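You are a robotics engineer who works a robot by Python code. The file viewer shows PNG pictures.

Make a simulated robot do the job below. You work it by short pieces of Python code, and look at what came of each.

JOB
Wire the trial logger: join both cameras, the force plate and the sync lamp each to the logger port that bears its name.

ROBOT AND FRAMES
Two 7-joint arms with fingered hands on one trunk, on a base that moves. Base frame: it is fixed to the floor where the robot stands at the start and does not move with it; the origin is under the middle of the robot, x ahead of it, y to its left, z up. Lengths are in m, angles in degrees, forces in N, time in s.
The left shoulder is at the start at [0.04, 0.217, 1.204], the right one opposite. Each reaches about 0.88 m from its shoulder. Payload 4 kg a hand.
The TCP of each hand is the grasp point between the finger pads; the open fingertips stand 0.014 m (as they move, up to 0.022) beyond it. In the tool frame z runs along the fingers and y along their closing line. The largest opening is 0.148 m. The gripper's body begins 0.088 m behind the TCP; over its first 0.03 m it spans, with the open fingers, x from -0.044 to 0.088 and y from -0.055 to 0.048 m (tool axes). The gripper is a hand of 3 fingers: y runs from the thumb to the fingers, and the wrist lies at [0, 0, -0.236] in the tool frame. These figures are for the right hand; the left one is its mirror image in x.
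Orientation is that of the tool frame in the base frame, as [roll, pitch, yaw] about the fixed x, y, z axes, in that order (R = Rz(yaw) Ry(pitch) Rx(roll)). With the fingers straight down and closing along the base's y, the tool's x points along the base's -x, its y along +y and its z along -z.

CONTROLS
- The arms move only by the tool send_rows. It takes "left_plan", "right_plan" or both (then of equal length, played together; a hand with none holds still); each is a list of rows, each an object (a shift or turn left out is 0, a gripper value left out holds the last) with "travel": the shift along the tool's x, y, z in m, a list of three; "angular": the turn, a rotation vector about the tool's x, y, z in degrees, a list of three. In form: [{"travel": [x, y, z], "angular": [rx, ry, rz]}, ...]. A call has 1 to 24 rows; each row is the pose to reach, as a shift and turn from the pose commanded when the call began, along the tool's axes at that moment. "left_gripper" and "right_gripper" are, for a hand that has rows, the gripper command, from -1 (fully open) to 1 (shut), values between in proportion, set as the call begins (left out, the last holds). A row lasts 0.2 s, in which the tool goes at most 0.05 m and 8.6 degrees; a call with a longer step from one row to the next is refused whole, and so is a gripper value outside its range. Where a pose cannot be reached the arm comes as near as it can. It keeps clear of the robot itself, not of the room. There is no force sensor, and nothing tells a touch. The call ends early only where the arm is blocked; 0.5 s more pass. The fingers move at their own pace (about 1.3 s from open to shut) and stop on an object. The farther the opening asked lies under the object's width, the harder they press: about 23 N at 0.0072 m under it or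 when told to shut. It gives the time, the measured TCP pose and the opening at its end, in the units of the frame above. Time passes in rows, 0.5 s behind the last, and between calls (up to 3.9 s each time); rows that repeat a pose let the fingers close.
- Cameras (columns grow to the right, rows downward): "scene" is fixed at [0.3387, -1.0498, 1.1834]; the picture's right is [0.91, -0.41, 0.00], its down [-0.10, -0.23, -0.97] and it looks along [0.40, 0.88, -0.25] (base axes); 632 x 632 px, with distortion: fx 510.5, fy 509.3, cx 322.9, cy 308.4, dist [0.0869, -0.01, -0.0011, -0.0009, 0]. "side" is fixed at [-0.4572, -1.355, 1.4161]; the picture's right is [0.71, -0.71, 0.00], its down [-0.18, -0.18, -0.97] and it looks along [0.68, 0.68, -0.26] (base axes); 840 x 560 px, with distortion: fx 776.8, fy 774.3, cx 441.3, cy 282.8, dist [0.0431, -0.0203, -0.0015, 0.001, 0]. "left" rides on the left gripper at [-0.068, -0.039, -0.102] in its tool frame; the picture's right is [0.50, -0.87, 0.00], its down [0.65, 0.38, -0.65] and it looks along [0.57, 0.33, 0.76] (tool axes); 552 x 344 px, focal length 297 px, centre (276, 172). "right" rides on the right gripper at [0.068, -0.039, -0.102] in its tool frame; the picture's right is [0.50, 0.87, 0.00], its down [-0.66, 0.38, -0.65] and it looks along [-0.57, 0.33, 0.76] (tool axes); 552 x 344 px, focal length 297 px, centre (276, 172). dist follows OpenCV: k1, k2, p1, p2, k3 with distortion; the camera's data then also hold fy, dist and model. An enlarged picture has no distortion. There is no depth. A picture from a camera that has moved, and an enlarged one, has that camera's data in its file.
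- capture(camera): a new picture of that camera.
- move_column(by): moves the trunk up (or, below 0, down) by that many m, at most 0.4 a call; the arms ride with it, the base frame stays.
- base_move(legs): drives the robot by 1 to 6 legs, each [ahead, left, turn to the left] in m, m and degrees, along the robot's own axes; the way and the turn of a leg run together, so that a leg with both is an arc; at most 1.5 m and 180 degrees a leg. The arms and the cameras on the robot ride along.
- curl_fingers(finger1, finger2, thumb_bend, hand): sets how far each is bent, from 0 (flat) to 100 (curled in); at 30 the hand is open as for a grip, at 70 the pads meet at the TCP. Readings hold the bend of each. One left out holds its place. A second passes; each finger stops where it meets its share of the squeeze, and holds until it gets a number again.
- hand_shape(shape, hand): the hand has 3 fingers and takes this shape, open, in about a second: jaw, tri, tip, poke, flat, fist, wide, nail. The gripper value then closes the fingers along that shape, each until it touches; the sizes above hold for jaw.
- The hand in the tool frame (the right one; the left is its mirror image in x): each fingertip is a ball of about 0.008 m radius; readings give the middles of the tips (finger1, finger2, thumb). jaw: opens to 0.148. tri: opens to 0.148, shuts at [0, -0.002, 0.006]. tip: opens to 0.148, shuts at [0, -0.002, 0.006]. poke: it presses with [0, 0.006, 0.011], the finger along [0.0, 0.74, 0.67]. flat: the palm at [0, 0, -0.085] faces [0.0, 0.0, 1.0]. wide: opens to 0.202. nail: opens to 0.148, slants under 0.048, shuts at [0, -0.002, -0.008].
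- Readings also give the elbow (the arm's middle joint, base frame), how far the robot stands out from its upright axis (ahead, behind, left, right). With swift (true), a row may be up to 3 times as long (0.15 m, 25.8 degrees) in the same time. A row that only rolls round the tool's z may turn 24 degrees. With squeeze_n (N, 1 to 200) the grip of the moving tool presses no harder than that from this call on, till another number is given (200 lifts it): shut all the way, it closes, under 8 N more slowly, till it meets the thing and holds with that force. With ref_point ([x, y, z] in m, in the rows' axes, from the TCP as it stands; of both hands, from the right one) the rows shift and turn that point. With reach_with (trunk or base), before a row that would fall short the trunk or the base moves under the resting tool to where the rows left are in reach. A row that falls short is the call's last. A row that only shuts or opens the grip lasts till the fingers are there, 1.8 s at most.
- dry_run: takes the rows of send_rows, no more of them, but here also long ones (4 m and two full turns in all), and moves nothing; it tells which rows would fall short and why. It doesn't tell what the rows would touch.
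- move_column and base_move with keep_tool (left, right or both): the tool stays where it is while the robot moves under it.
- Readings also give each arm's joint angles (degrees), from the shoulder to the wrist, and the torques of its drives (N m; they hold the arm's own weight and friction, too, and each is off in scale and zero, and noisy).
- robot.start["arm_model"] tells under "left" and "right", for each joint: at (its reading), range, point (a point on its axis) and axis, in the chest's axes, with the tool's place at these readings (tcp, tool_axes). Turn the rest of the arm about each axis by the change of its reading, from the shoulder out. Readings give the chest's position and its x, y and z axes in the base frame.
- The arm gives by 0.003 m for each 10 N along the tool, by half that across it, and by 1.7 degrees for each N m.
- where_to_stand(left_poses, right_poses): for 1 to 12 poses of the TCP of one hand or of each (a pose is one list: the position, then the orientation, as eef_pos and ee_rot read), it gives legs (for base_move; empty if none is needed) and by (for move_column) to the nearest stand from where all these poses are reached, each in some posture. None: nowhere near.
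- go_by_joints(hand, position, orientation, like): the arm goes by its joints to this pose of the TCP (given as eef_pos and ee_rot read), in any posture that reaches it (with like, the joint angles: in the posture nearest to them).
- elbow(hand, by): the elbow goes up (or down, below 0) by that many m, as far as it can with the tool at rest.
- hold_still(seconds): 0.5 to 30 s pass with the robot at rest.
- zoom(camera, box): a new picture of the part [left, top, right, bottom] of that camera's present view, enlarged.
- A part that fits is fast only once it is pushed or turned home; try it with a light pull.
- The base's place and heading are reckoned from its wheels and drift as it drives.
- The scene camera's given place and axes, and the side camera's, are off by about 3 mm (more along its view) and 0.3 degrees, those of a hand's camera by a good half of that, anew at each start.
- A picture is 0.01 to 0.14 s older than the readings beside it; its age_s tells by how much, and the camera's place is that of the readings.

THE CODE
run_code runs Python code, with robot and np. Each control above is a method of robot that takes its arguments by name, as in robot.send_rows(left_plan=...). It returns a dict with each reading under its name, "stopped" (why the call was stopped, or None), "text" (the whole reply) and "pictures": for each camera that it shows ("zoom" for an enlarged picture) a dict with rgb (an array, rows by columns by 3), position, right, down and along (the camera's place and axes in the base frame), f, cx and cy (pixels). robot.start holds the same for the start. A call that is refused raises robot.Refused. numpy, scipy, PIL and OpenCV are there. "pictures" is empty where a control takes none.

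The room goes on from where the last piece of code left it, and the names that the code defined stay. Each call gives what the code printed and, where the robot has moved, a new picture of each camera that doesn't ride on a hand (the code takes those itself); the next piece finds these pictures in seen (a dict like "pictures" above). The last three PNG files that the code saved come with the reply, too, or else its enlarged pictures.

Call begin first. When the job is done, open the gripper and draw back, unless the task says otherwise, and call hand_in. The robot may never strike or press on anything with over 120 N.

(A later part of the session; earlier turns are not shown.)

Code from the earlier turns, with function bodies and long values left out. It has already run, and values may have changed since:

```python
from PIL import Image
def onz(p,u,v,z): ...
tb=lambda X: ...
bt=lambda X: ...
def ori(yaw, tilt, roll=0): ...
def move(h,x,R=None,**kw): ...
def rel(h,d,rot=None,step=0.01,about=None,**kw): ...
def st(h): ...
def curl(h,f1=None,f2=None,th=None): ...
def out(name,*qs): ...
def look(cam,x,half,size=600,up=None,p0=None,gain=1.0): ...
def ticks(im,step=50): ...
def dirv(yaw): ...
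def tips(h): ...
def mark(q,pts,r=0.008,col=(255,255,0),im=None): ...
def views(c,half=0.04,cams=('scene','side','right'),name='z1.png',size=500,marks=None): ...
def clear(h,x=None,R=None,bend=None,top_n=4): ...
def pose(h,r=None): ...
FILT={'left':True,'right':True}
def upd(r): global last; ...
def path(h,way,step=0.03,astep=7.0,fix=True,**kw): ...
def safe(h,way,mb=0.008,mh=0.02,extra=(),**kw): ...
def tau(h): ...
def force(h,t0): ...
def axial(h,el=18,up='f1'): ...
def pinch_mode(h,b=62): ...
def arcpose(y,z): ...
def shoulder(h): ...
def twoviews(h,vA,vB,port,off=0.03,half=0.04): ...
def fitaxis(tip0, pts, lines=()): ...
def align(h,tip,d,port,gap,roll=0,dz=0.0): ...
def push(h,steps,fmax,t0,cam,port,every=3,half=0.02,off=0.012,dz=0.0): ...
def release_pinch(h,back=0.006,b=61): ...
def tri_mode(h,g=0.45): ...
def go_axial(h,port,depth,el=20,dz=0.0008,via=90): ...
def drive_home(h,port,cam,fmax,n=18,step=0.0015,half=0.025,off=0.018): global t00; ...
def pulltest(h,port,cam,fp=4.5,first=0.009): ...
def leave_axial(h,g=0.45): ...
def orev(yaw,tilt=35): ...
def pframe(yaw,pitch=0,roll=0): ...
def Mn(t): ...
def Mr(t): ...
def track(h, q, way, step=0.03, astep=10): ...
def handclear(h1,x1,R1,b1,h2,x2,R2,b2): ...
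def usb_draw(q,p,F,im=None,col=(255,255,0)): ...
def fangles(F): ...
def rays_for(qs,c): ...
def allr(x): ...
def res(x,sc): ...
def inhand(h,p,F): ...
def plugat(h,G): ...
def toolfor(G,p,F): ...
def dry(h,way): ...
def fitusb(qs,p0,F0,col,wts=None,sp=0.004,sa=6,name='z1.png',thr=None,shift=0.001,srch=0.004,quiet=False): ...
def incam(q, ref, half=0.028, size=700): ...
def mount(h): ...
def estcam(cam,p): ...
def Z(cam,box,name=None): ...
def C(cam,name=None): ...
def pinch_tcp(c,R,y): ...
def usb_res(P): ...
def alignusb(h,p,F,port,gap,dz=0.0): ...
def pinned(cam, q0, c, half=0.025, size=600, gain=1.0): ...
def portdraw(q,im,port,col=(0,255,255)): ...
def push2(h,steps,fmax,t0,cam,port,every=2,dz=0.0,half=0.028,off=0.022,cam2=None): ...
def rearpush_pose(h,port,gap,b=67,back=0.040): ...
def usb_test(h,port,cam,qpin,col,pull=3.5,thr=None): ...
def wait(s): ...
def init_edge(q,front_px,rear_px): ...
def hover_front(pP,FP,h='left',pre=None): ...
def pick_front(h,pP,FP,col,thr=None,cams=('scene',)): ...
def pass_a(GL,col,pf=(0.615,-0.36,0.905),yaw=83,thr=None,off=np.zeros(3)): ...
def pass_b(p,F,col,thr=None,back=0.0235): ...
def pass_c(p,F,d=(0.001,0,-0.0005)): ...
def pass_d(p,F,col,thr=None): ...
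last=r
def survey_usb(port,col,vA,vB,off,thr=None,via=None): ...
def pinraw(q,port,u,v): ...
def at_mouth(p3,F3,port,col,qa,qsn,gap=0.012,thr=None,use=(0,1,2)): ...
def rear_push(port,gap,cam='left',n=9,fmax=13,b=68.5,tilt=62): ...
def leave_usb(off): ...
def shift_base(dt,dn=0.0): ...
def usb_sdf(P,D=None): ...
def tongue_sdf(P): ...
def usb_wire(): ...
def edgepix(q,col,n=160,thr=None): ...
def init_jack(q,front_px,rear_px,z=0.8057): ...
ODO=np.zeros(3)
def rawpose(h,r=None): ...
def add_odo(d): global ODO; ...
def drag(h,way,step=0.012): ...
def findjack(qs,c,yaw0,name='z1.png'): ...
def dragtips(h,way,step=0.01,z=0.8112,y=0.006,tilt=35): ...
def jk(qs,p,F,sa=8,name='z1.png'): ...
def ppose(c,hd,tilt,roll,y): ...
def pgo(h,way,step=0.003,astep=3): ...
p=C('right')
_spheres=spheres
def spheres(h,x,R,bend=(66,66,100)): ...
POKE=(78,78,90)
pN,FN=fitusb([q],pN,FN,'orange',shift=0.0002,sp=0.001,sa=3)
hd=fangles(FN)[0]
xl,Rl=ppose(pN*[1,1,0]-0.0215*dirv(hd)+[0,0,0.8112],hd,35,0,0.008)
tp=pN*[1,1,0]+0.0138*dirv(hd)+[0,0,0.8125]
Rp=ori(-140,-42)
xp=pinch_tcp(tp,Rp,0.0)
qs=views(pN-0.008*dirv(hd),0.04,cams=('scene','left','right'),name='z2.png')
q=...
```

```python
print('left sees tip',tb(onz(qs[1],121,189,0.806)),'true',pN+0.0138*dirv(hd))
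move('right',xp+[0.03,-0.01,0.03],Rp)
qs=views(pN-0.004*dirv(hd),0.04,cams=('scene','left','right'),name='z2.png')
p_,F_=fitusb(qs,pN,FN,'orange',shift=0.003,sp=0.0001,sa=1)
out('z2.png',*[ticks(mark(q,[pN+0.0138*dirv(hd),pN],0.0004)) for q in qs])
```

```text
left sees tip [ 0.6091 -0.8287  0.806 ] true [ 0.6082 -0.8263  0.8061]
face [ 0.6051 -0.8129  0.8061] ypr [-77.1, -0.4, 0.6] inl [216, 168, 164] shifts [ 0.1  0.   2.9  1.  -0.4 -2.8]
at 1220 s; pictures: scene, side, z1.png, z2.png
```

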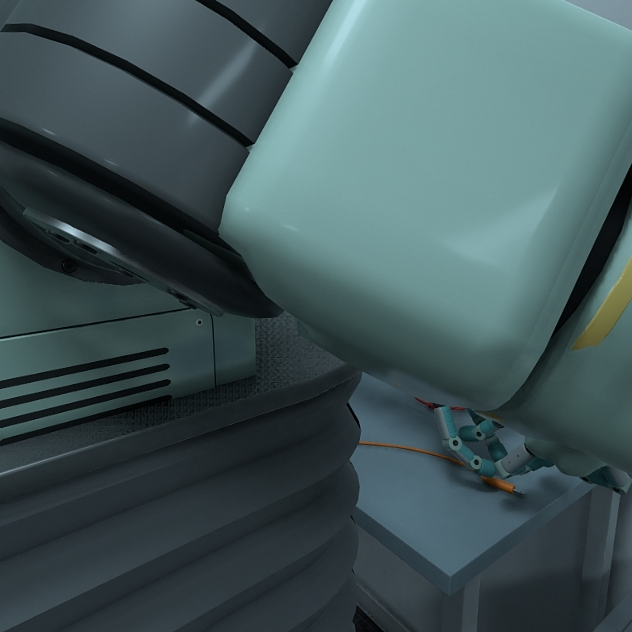

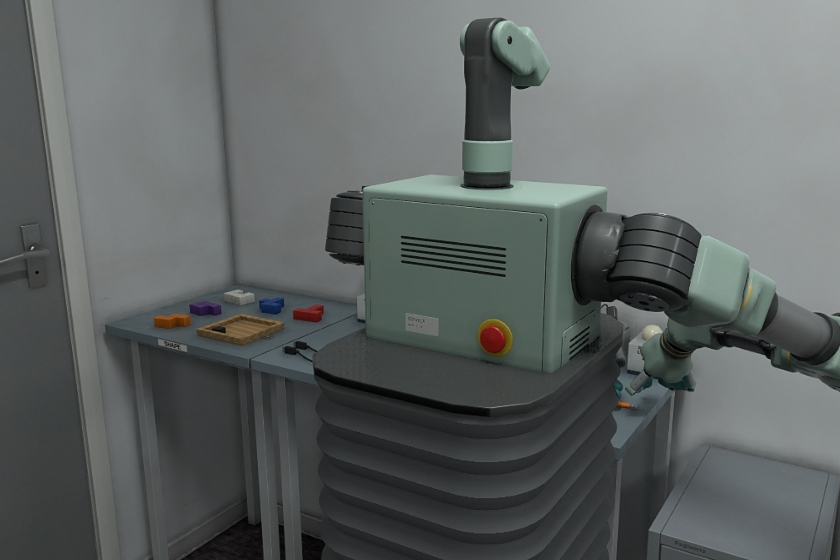

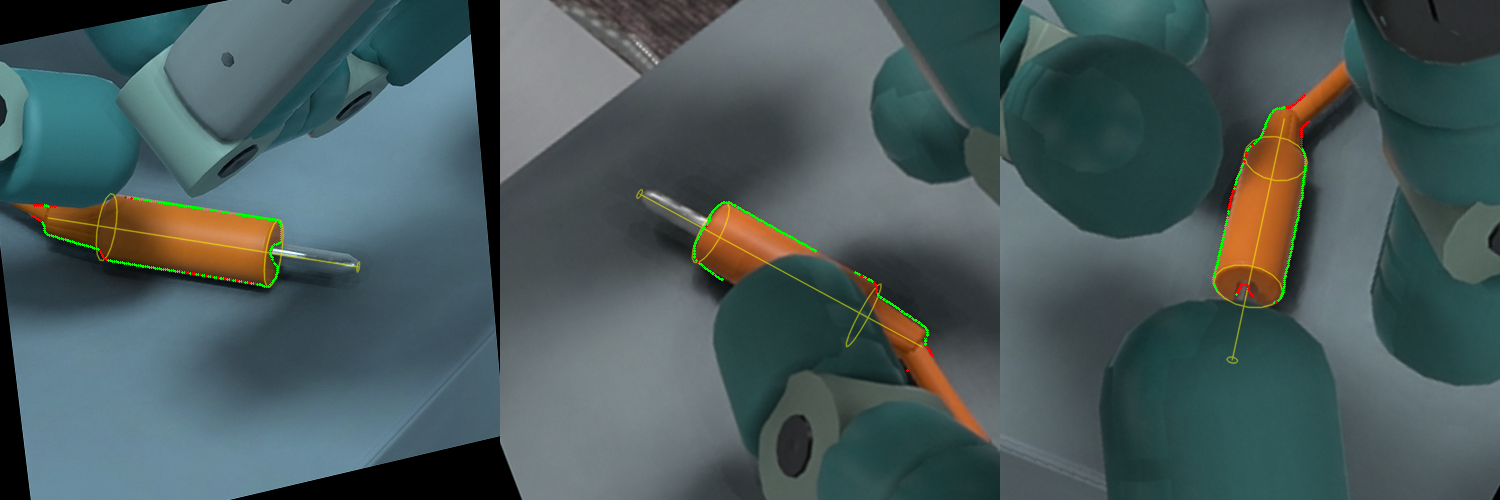

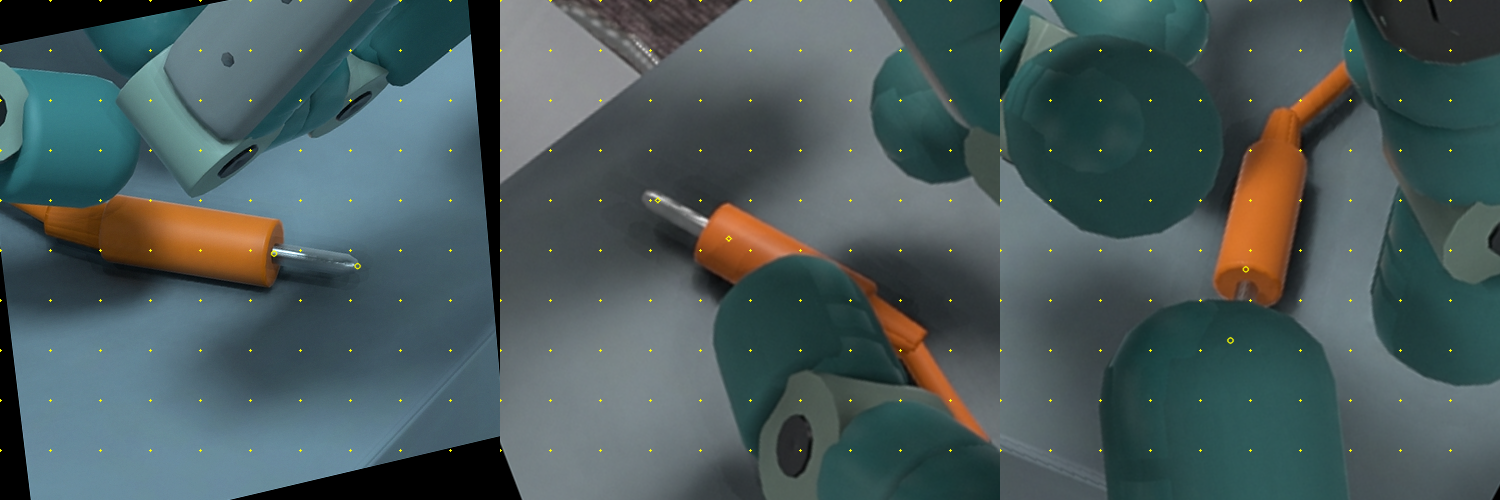

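```python
e_r=tb(onz(qs[2],248.5,286.5,0.806))-pN; e_l=tb(onz(qs[1],210.5,233,0.806))-pN; print(e_r,e_l)
add_odo(-np.r_[(0.6*e_r+0.4*e_l)[:2],0]); print(ODO)
curl('left',64,64)
path('left',[(xl+[0,0,0.014],Rl),(xl+[0,0,0.003],Rl)],step=0.005); move('left',xl,Rl,step=0.003); print(tips('left'))
move('right',xp+[0,0,0.012],Rp,step=0.01); print(tips('right')[2])
qs=views(pN-0.004*dirv(hd),0.035,cams=('scene','left','right'),name='z2.png')
out('z2.png',*[mark(q,np.vstack([tips('left')[:2],tips('right')[2:]]),0.008,im=mark(q,[pN+0.0138*dirv(hd),pN],0.0004)) for q in qs])
```

```text
[ 0.0017 -0.0029 -0.0001] [ 0.0013 -0.0029 -0.0001]
[-0.0012  0.0006  0.    ]
[[ 0.6161 -0.7864  0.8096]
 [ 0.5846 -0.7954  0.8108]
 [ 0.5901 -0.7519  0.8368]]
[ 0.6079 -0.8259  0.8246]
at 1225 s; pictures: scene, side, z2.png
```

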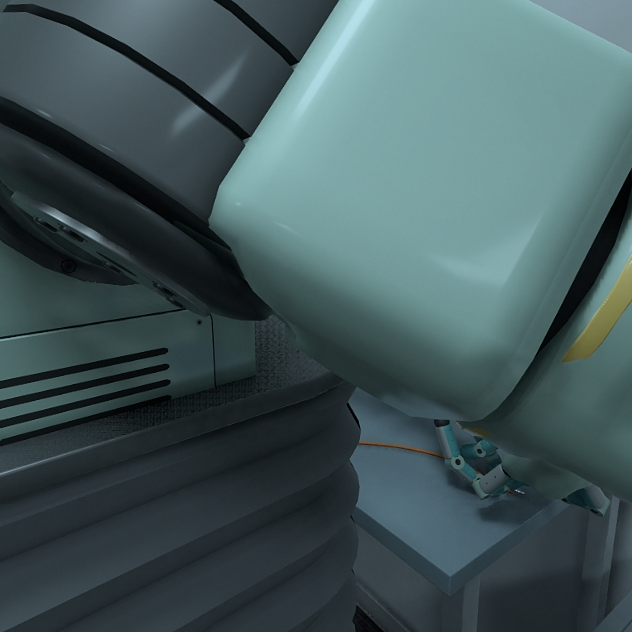

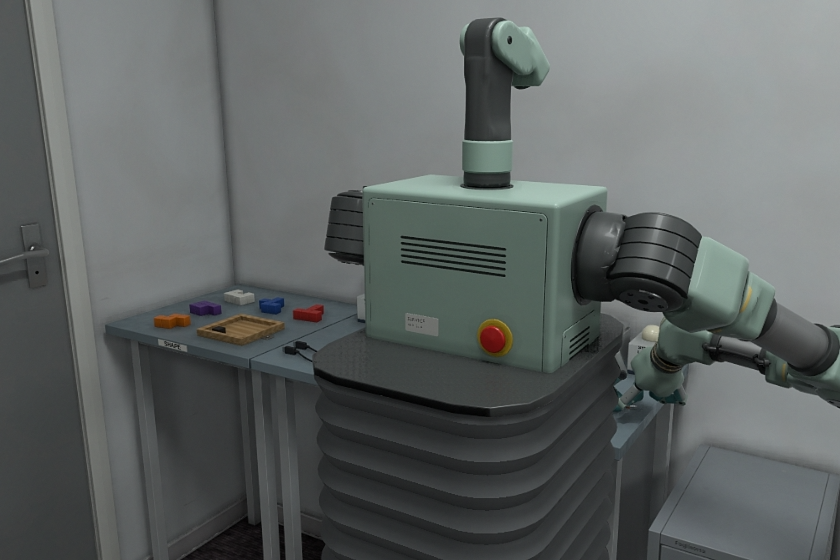

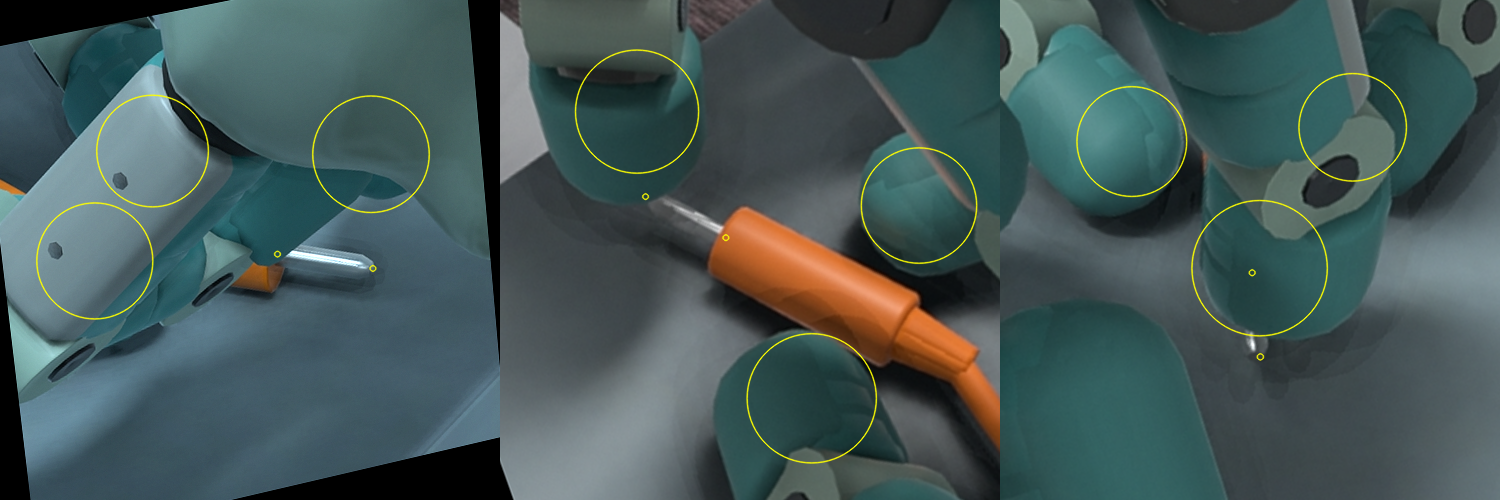

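```python
xp2=xp+0.004*dirv(hd-90)+0.0008*dirv(hd)
move('right',xp2+[0,0,0.008],Rp,step=0.004); FILT['right']=FILT['left']=False
t_=tau('right'); ims=[]; c=pN-0.008*dirv(hd)
for dz in (0.002,0.0012,0.0012,0.001):
    rel('right',[0,0,-dz],step=0.002); print(tips('right')[2],force('right',t_))
    ims.append(np.vstack([look('left',c,0.032,380,gain=1.3)['rgb'],look('right',c,0.032,380,gain=1.3)['rgb']]))
out('z1.png',*ims)
```

```text
[ 0.6045 -0.8274  0.8186] [-2.5 -2.   2.7]
[ 0.6045 -0.8274  0.8174] [-0.9 -1.1  1.4]
[ 0.6045 -0.8274  0.8162] [-2.1 -1.7  2.4]
[ 0.6045 -0.8274  0.8152] [-1.5 -0.8  2.1]
at 1228 s; pictures: scene, side, z1.png
```

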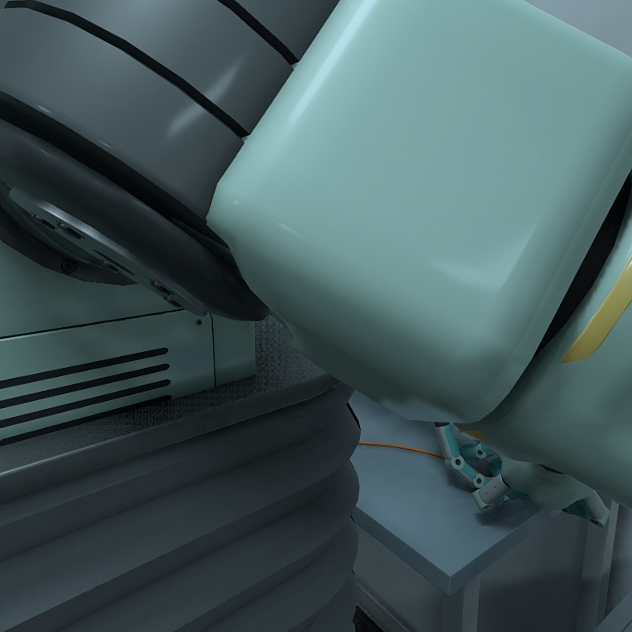

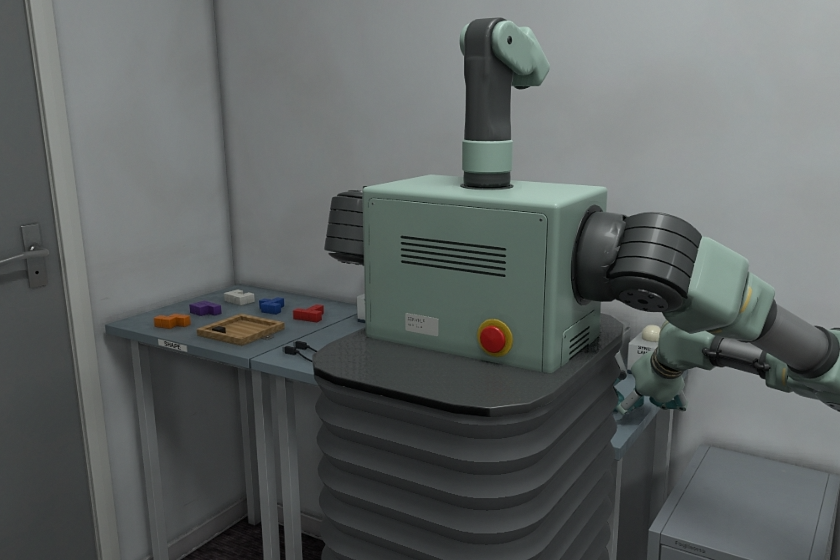

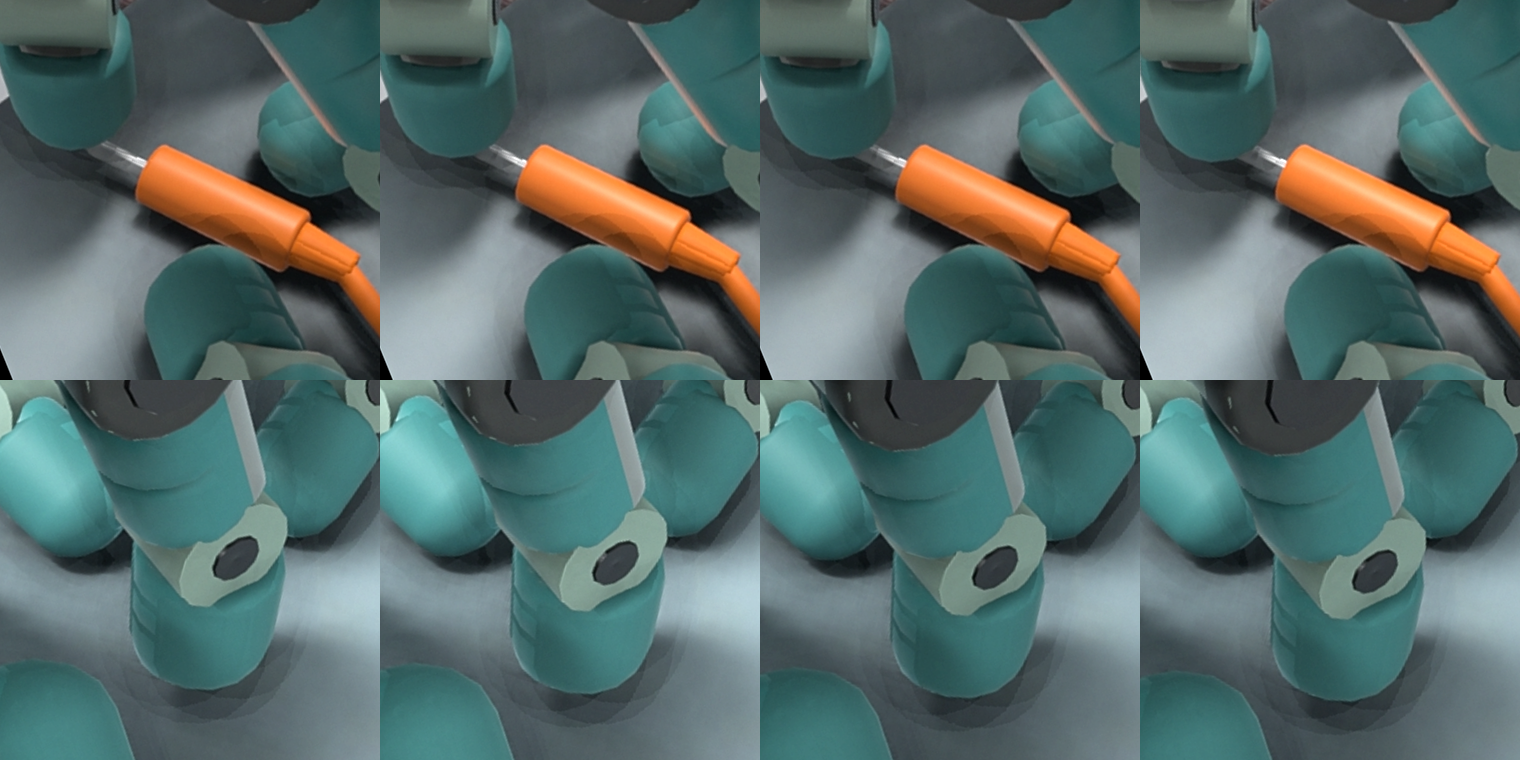

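```python
rel('right',0.002*dirv(hd+90)+[0,0,0.0005],step=0.002); ims=[]
for dz in (0.001,0.001,0.001,0.001):
    rel('right',[0,0,-dz],step=0.002); print(tips('right')[2],force('right',t_),tb(rawpose('right')[0]-pose('right')[0]))
    ims.append(np.vstack([look('left',c,0.032,380,gain=1.3)['rgb'],look('right',c,0.032,380,gain=1.3)['rgb']]))
out('z1.png',*ims)
```

```text
[ 0.6064 -0.827   0.8147] [-1.6 -1.8  2.2] [ 0.0004  0.0007 -0.0003]
[ 0.6064 -0.827   0.8137] [-1.5 -1.7  2.4] [-0.0004 -0.0006 -0.0003]
[ 0.6064 -0.827   0.8127] [-0.4 -0.6  1.4] [ 0.0006 -0.001   0.0004]
[ 0.6064 -0.827   0.8117] [-0.6 -0.3  1.3] [ 0.0006 -0.0012  0.0012]
at 1231 s; pictures: scene, side, z1.png
```

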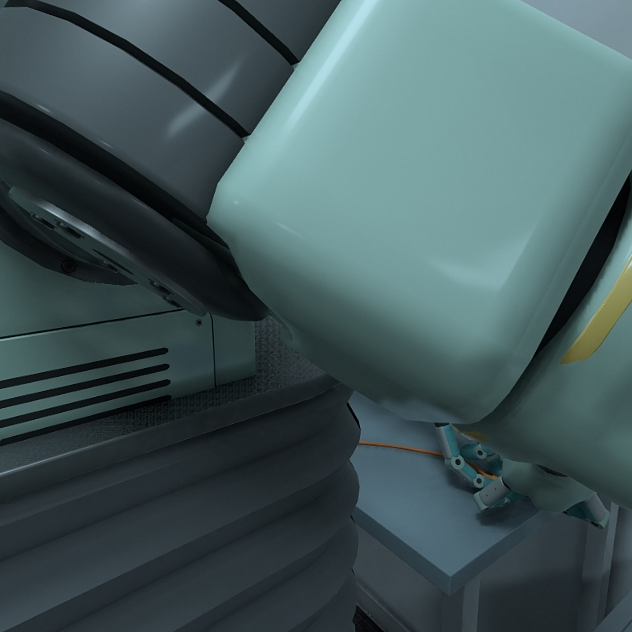

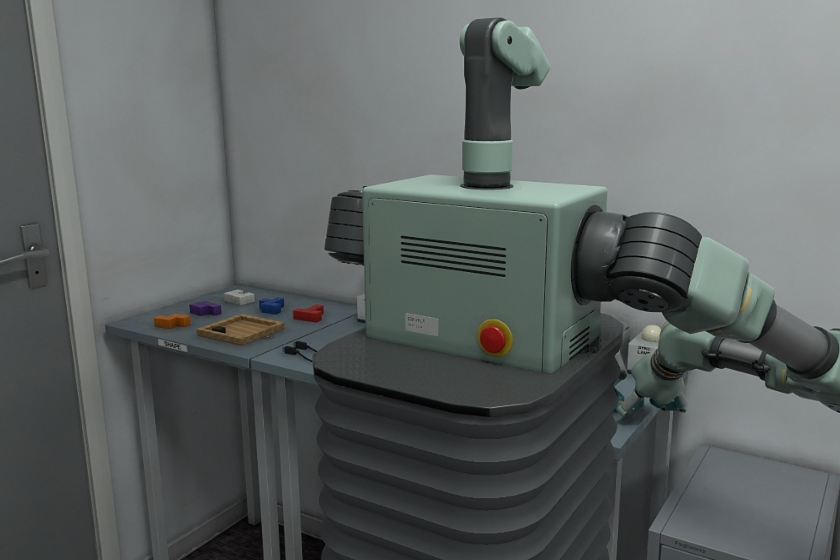

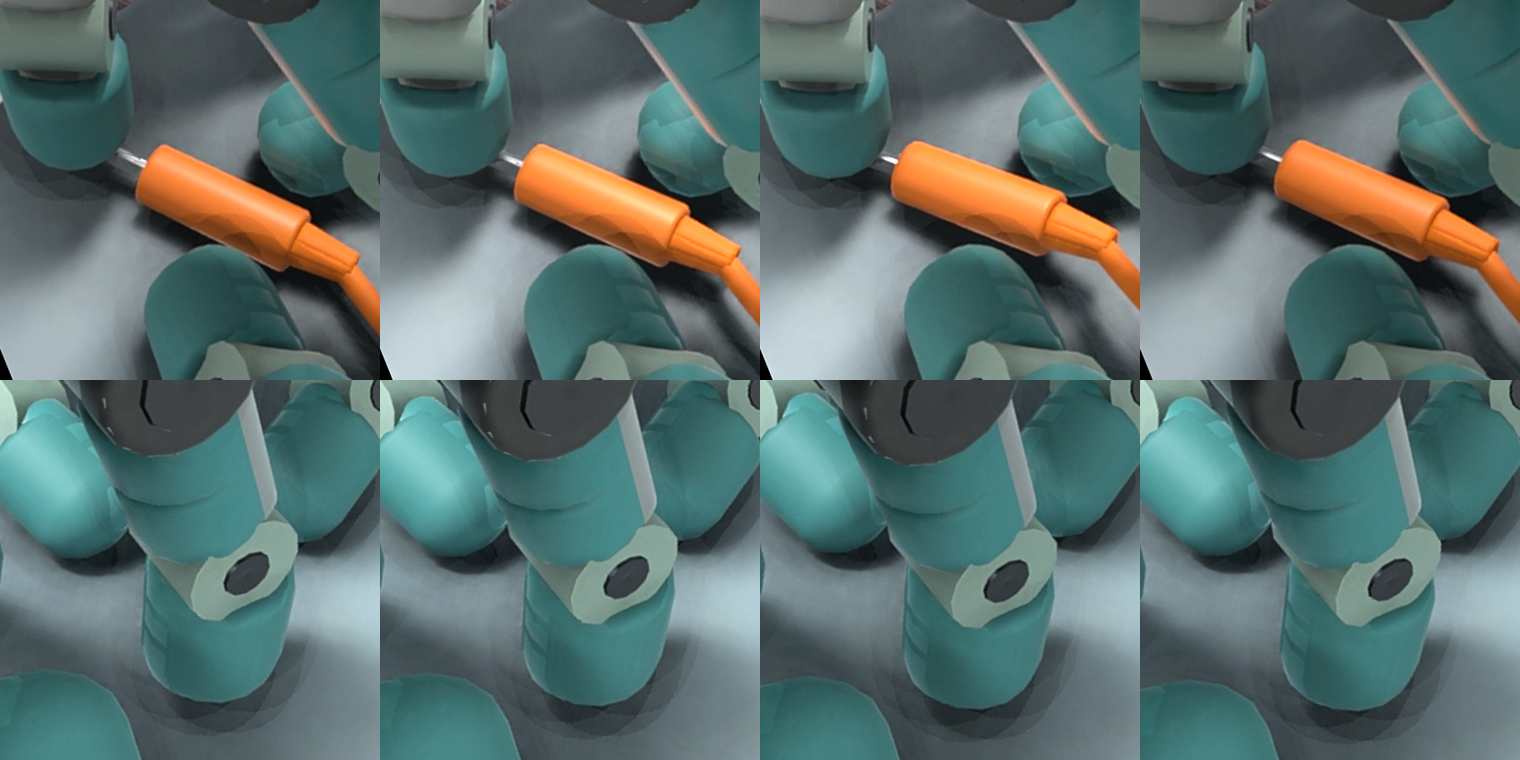

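```python
wait(0.5)
qs=views(pN-0.016*dirv(hd)+[0,0,0.003],0.035,cams=('scene','left','side'),name='z2.png')
p_,F_=fitusb(qs[:2],pN+[0,0,-0.0002],pframe(hd,-8),'orange',shift=0.0006,sp=0.002,sa=8)
print('left tips in plug frame',((bt(tips('left')[:2])-bt(p_))@F_*1000).round(1).tolist(), tips('right')[2],force('right',t_),tb(rawpose('right')[0]-pose('right')[0]))
```

```text
face [ 0.605  -0.8122  0.8061] ypr [-78.7, -9.0, -0.3] inl [61, 162] shifts [ 0.3 -0.2  0.2  0.1]
left tips in plug frame [[-23.4, 16.0, -0.1], [-21.0, -16.7, 1.4]] [ 0.6064 -0.827   0.8117] [ 0.1  0.3 -0. ] [ 0.0005 -0.0013  0.0013]
at 1232 s; pictures: scene, side, z2.png, z1.png
```

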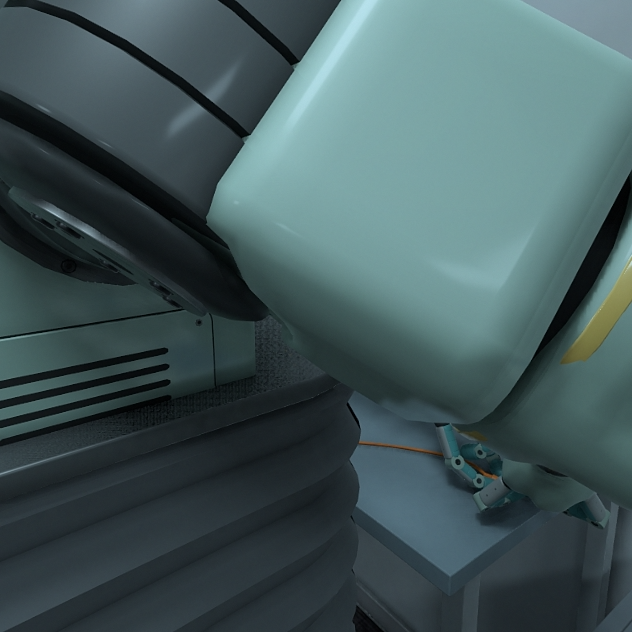

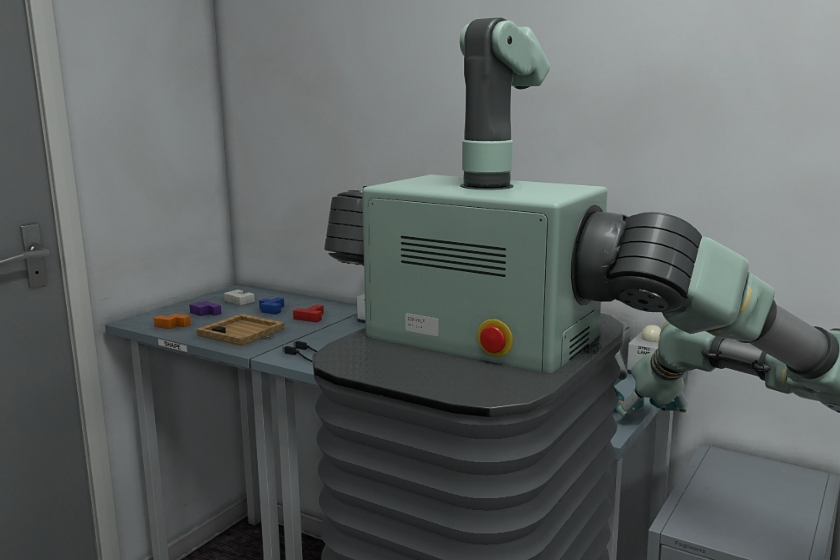

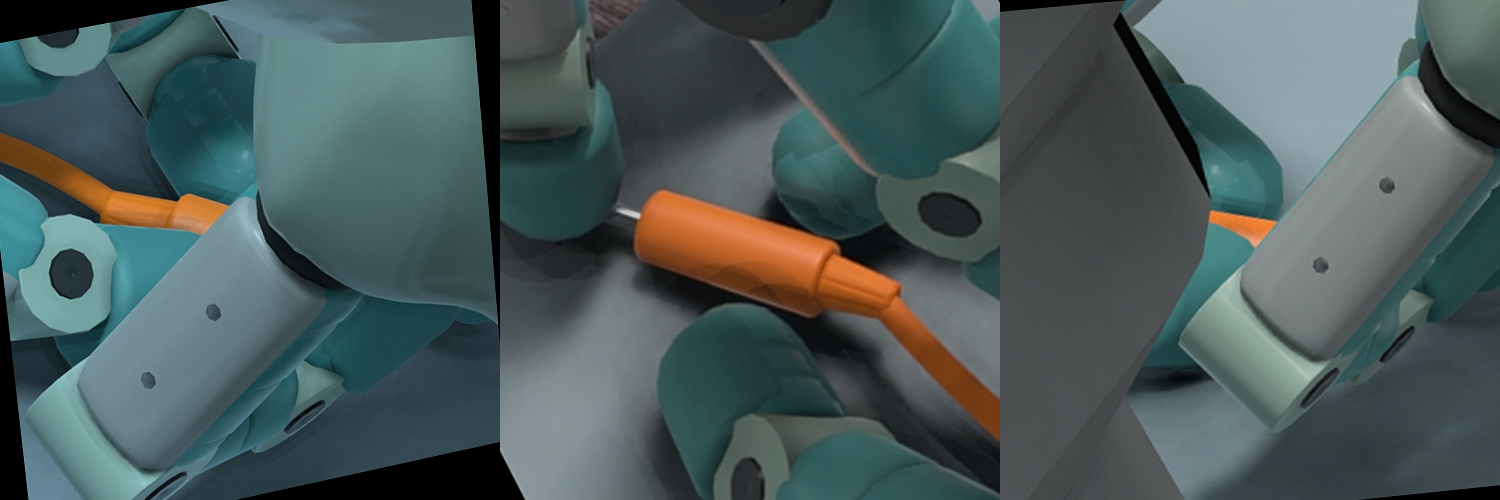

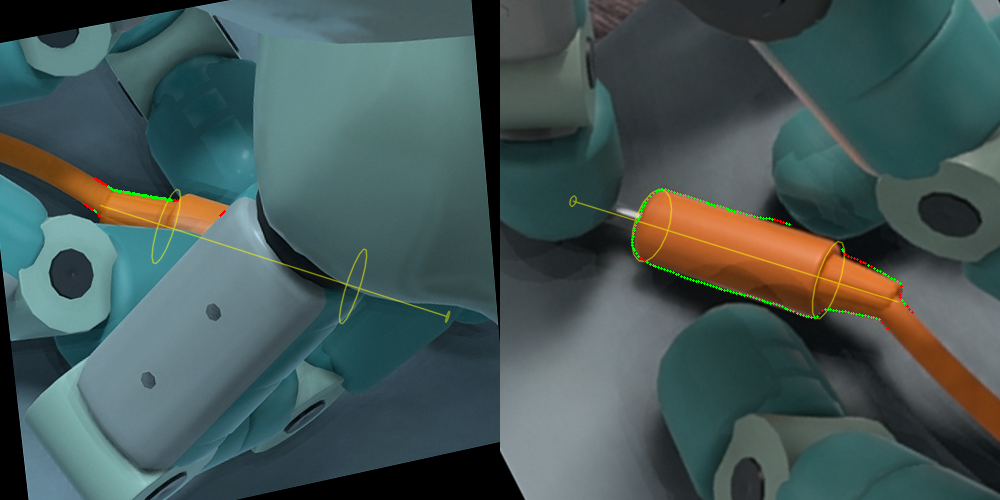

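```python
rel('right',[0,0,-0.001],step=0.002); print(tips('right')[2],force('right',t_),tb(rawpose('right')[0]-pose('right')[0]))
qs=views(pN-0.016*dirv(hd)+[0,0,0.003],0.035,cams=('scene','left'),name='z2.png')
p_,F_=fitusb(qs[:2],p_,F_,'orange',shift=0.0006,sp=0.002,sa=8)
print('left tips in plug frame',((bt(tips('left')[:2])-bt(p_))@F_*1000).round(1).tolist())
curl('left',65.5,65.5)
qs=views(pN-0.016*dirv(hd)+[0,0,0.003],0.035,cams=('scene','left'),name='z2.png')
p_,F_=fitusb(qs[:2],p_,F_,'orange',shift=0.0006,sp=0.002,sa=8)
print('left tips in plug frame',((bt(tips('left')[:2])-bt(p_))@F_*1000).round(1).tolist())
```

```text
[ 0.6064 -0.827   0.8107] [-0.4 -1.   1.6] [-0.0009 -0.001   0.0002]
face [ 0.6046 -0.8119  0.8065] ypr [-78.2, -12.2, -2.3] inl [66, 165] shifts [ 0.3 -0.2  0.2 -0. ]
left tips in plug frame [[-22.8, 16.5, -1.1], [-20.6, -16.2, -0.7]]
face [ 0.6039 -0.811   0.806 ] ypr [-79.3, -11.7, -2.5] inl [72, 156] shifts [ 0.8 -0.6  0.7 -0. ]
left tips in plug frame [[-21.5, 14.2, 0.5], [-20.0, -15.2, -0.3]]
at 1234 s; pictures: scene, side, z2.png, z1.png
```

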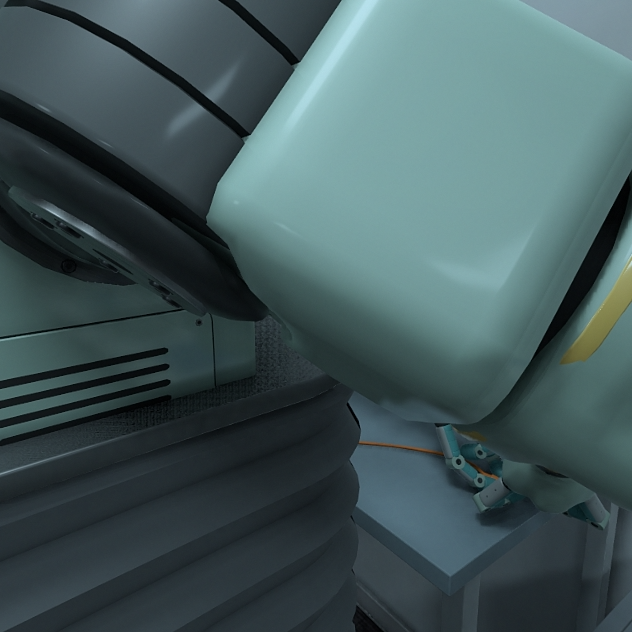

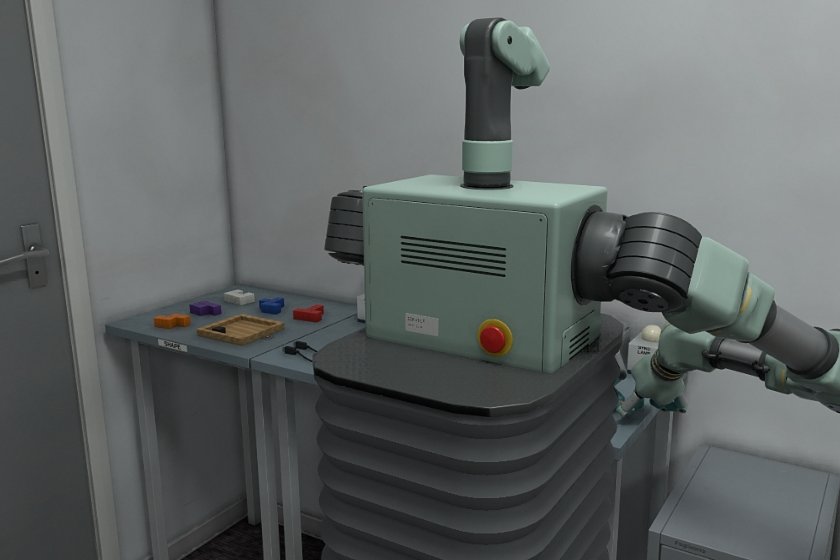

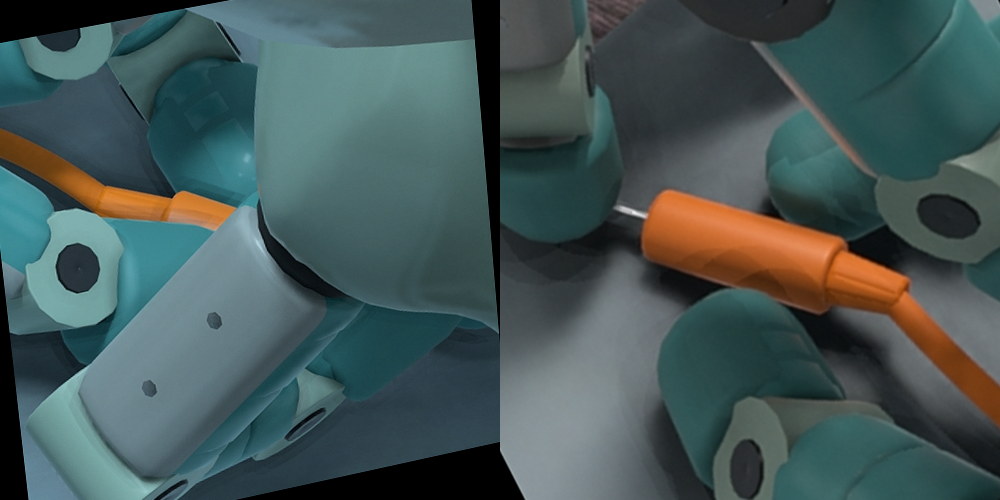

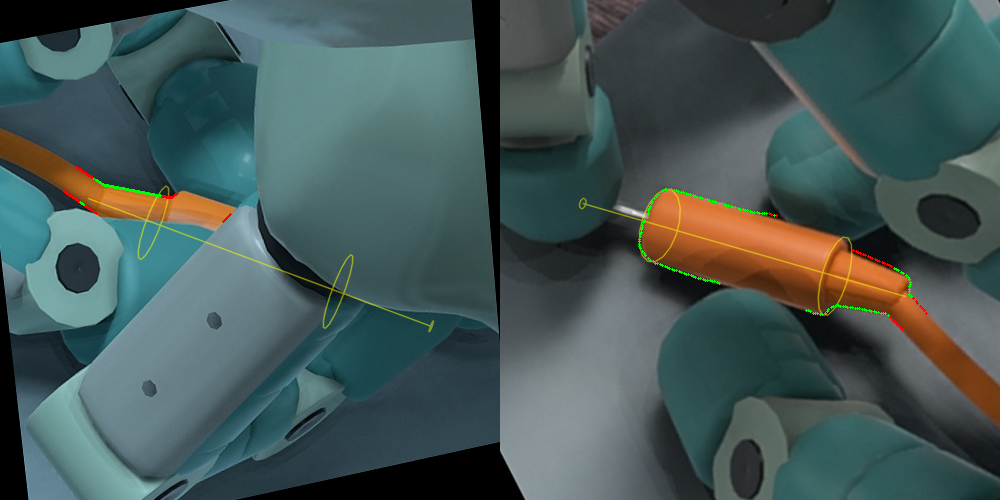

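```python
tl_=tau('left'); curl('left',70,70); wait(0.8); print(last['left_bend'],last['left_fingertips'][:2],force('left',tl_))
rel('right',0.002*dirv(hd)+[0,0,0.006],step=0.004); FILT['right']=True; rel('right',0.025*dirv(hd)+[0,0,0.02],step=0.015)
rel('left',[0,0,0.015],step=0.004); FILT['left']=True; print(last['left_bend'],last['left_fingertips'][:2])
qs=views(pN-0.012*dirv(hd)+[0,0,0.018],0.035,cams=('scene','left','right'),name='z2.png')
p_,F_=fitusb(qs,p_+[0,0,0.015],F_,'orange',shift=0.0008,sp=0.003,sa=8)
print('left tips in plug frame',((bt(tips('left')[:2])-bt(p_))@F_*1000).round(1).tolist())
```

```text
[68.0, 68.0, 100.0] [[-0.0103, 0.0039, 0.0081], [0.0099, 0.0041, 0.0078]] [-0.1  0.4 -0.5]
[68.0, 68.0, 100.0] [[-0.0103, 0.0039, 0.0081], [0.0099, 0.0041, 0.0078]]
face [ 0.6044 -0.8107  0.8217] ypr [-84.3, -18.1, -3.8] inl [38, 161, 0] shifts [2.5 0.2 2.5 0.2 0.  0. ]
left tips in plug frame [[-16.4, 8.2, 0.4], [-14.2, -11.9, -0.1]]
at 1239 s; pictures: scene, side, z2.png, z1.png
```

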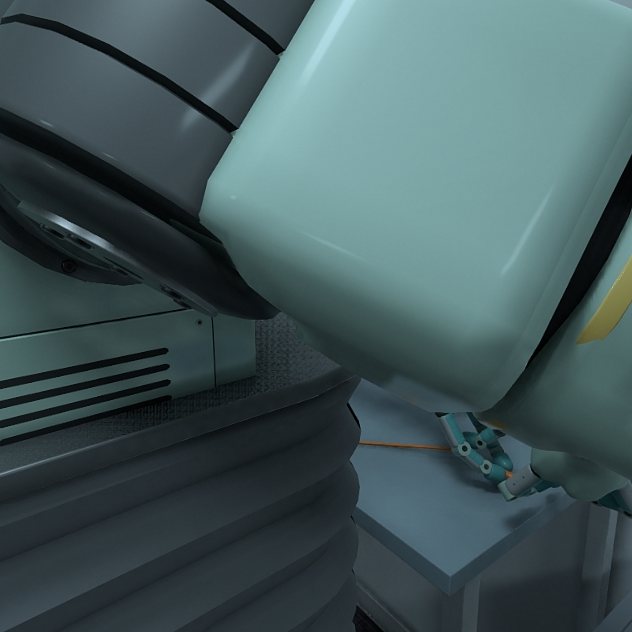

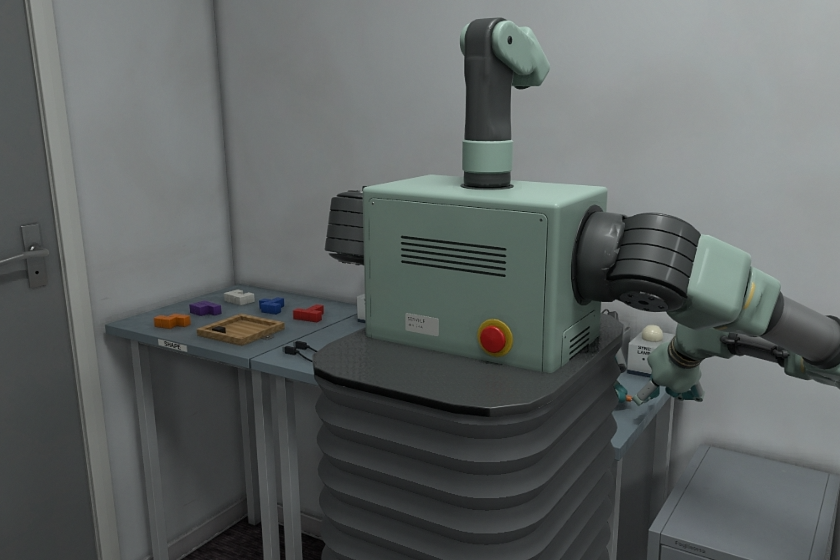

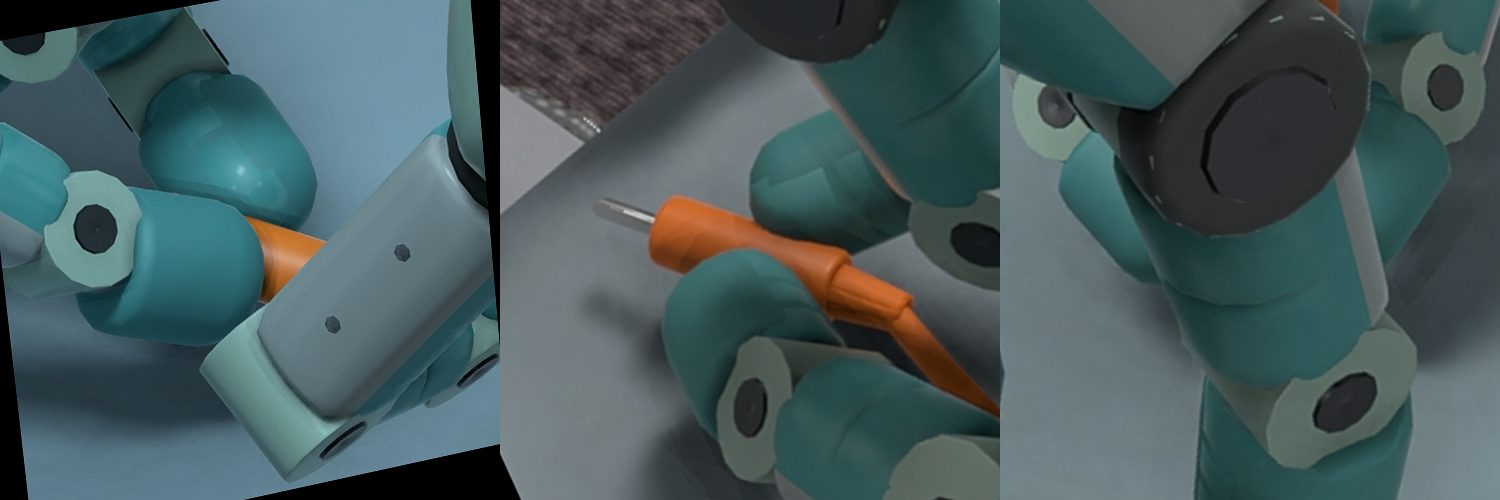

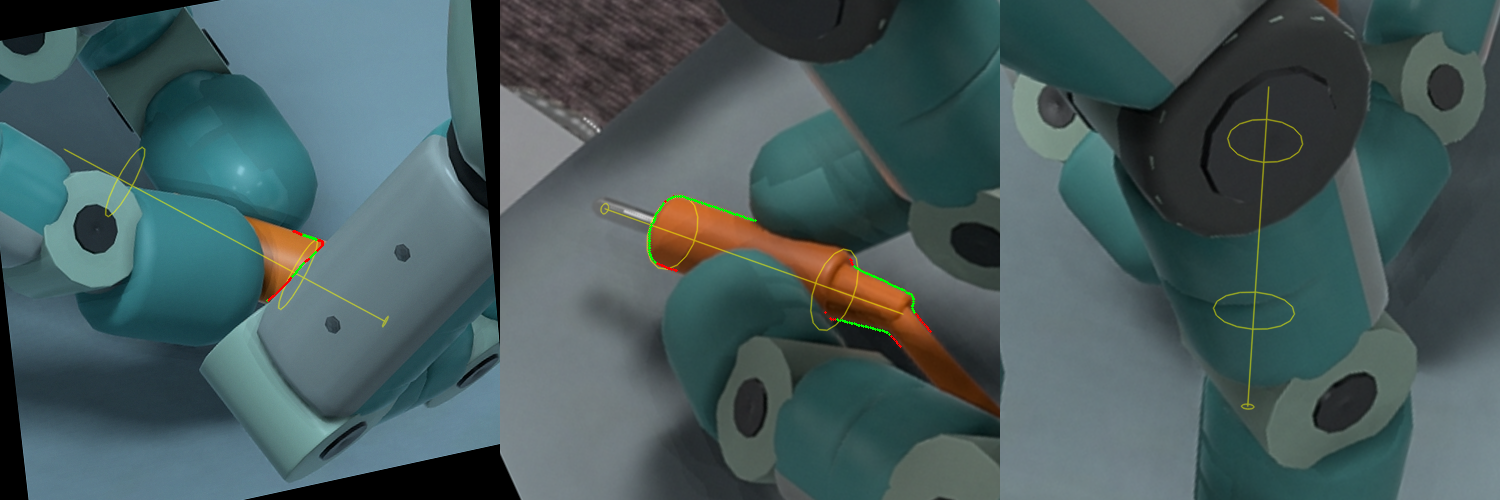

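```python
X,R=pose('right'); safe('right',[(tb(X)+[0,-0.05,0.05],R),([0.62,-1.0,1.0],ori(200,-10))],mh=0.01); print('elbow',tb(np.array(last['right_elbow'])))
if tb(np.array(last['right_elbow']))[2]<1.2: upd(robot.elbow(hand='right',by=float(1.24-tb(np.array(last['right_elbow']))[2])))
curl('right',40,30,40)
qs=views(p_-0.012*dirv(hd),0.035,cams=('scene','left'),name='z2.png')
p_,F_=fitusb(qs,pN+[0,0,0.0145],pframe(-78,-12),'orange',shift=0.0008,sp=0.003,sa=8)
print('left tips in plug frame',((bt(tips('left')[:2])-bt(p_))@F_*1000).round(1).tolist()); st('left')
```

```text
elbow [ 0.3959 -1.228   1.2143]
face [ 0.6055 -0.814   0.8203] ypr [-79.5, -10.8, -0.3] inl [176, 162] shifts [-0.1  0.1 -0.   0.2]
left tips in plug frame [[-19.4, 9.1, 3.0], [-18.8, -11.1, 3.2]]
left tb [ 0.6007 -0.7951  0.8357] yaw 103.3 tilt -35.0 roll 0.0 q [75, 23, -100, 96, -118, 48, -14] bend [68.0, 68.0, 100.0] tips [[-0.0103, 0.0039, 0.0081], [0.0099, 0.0041, 0.0078], [-0.0002, 0.0278, -0.0409]]
at 1244 s; pictures: scene, side, z2.png, z1.png
```

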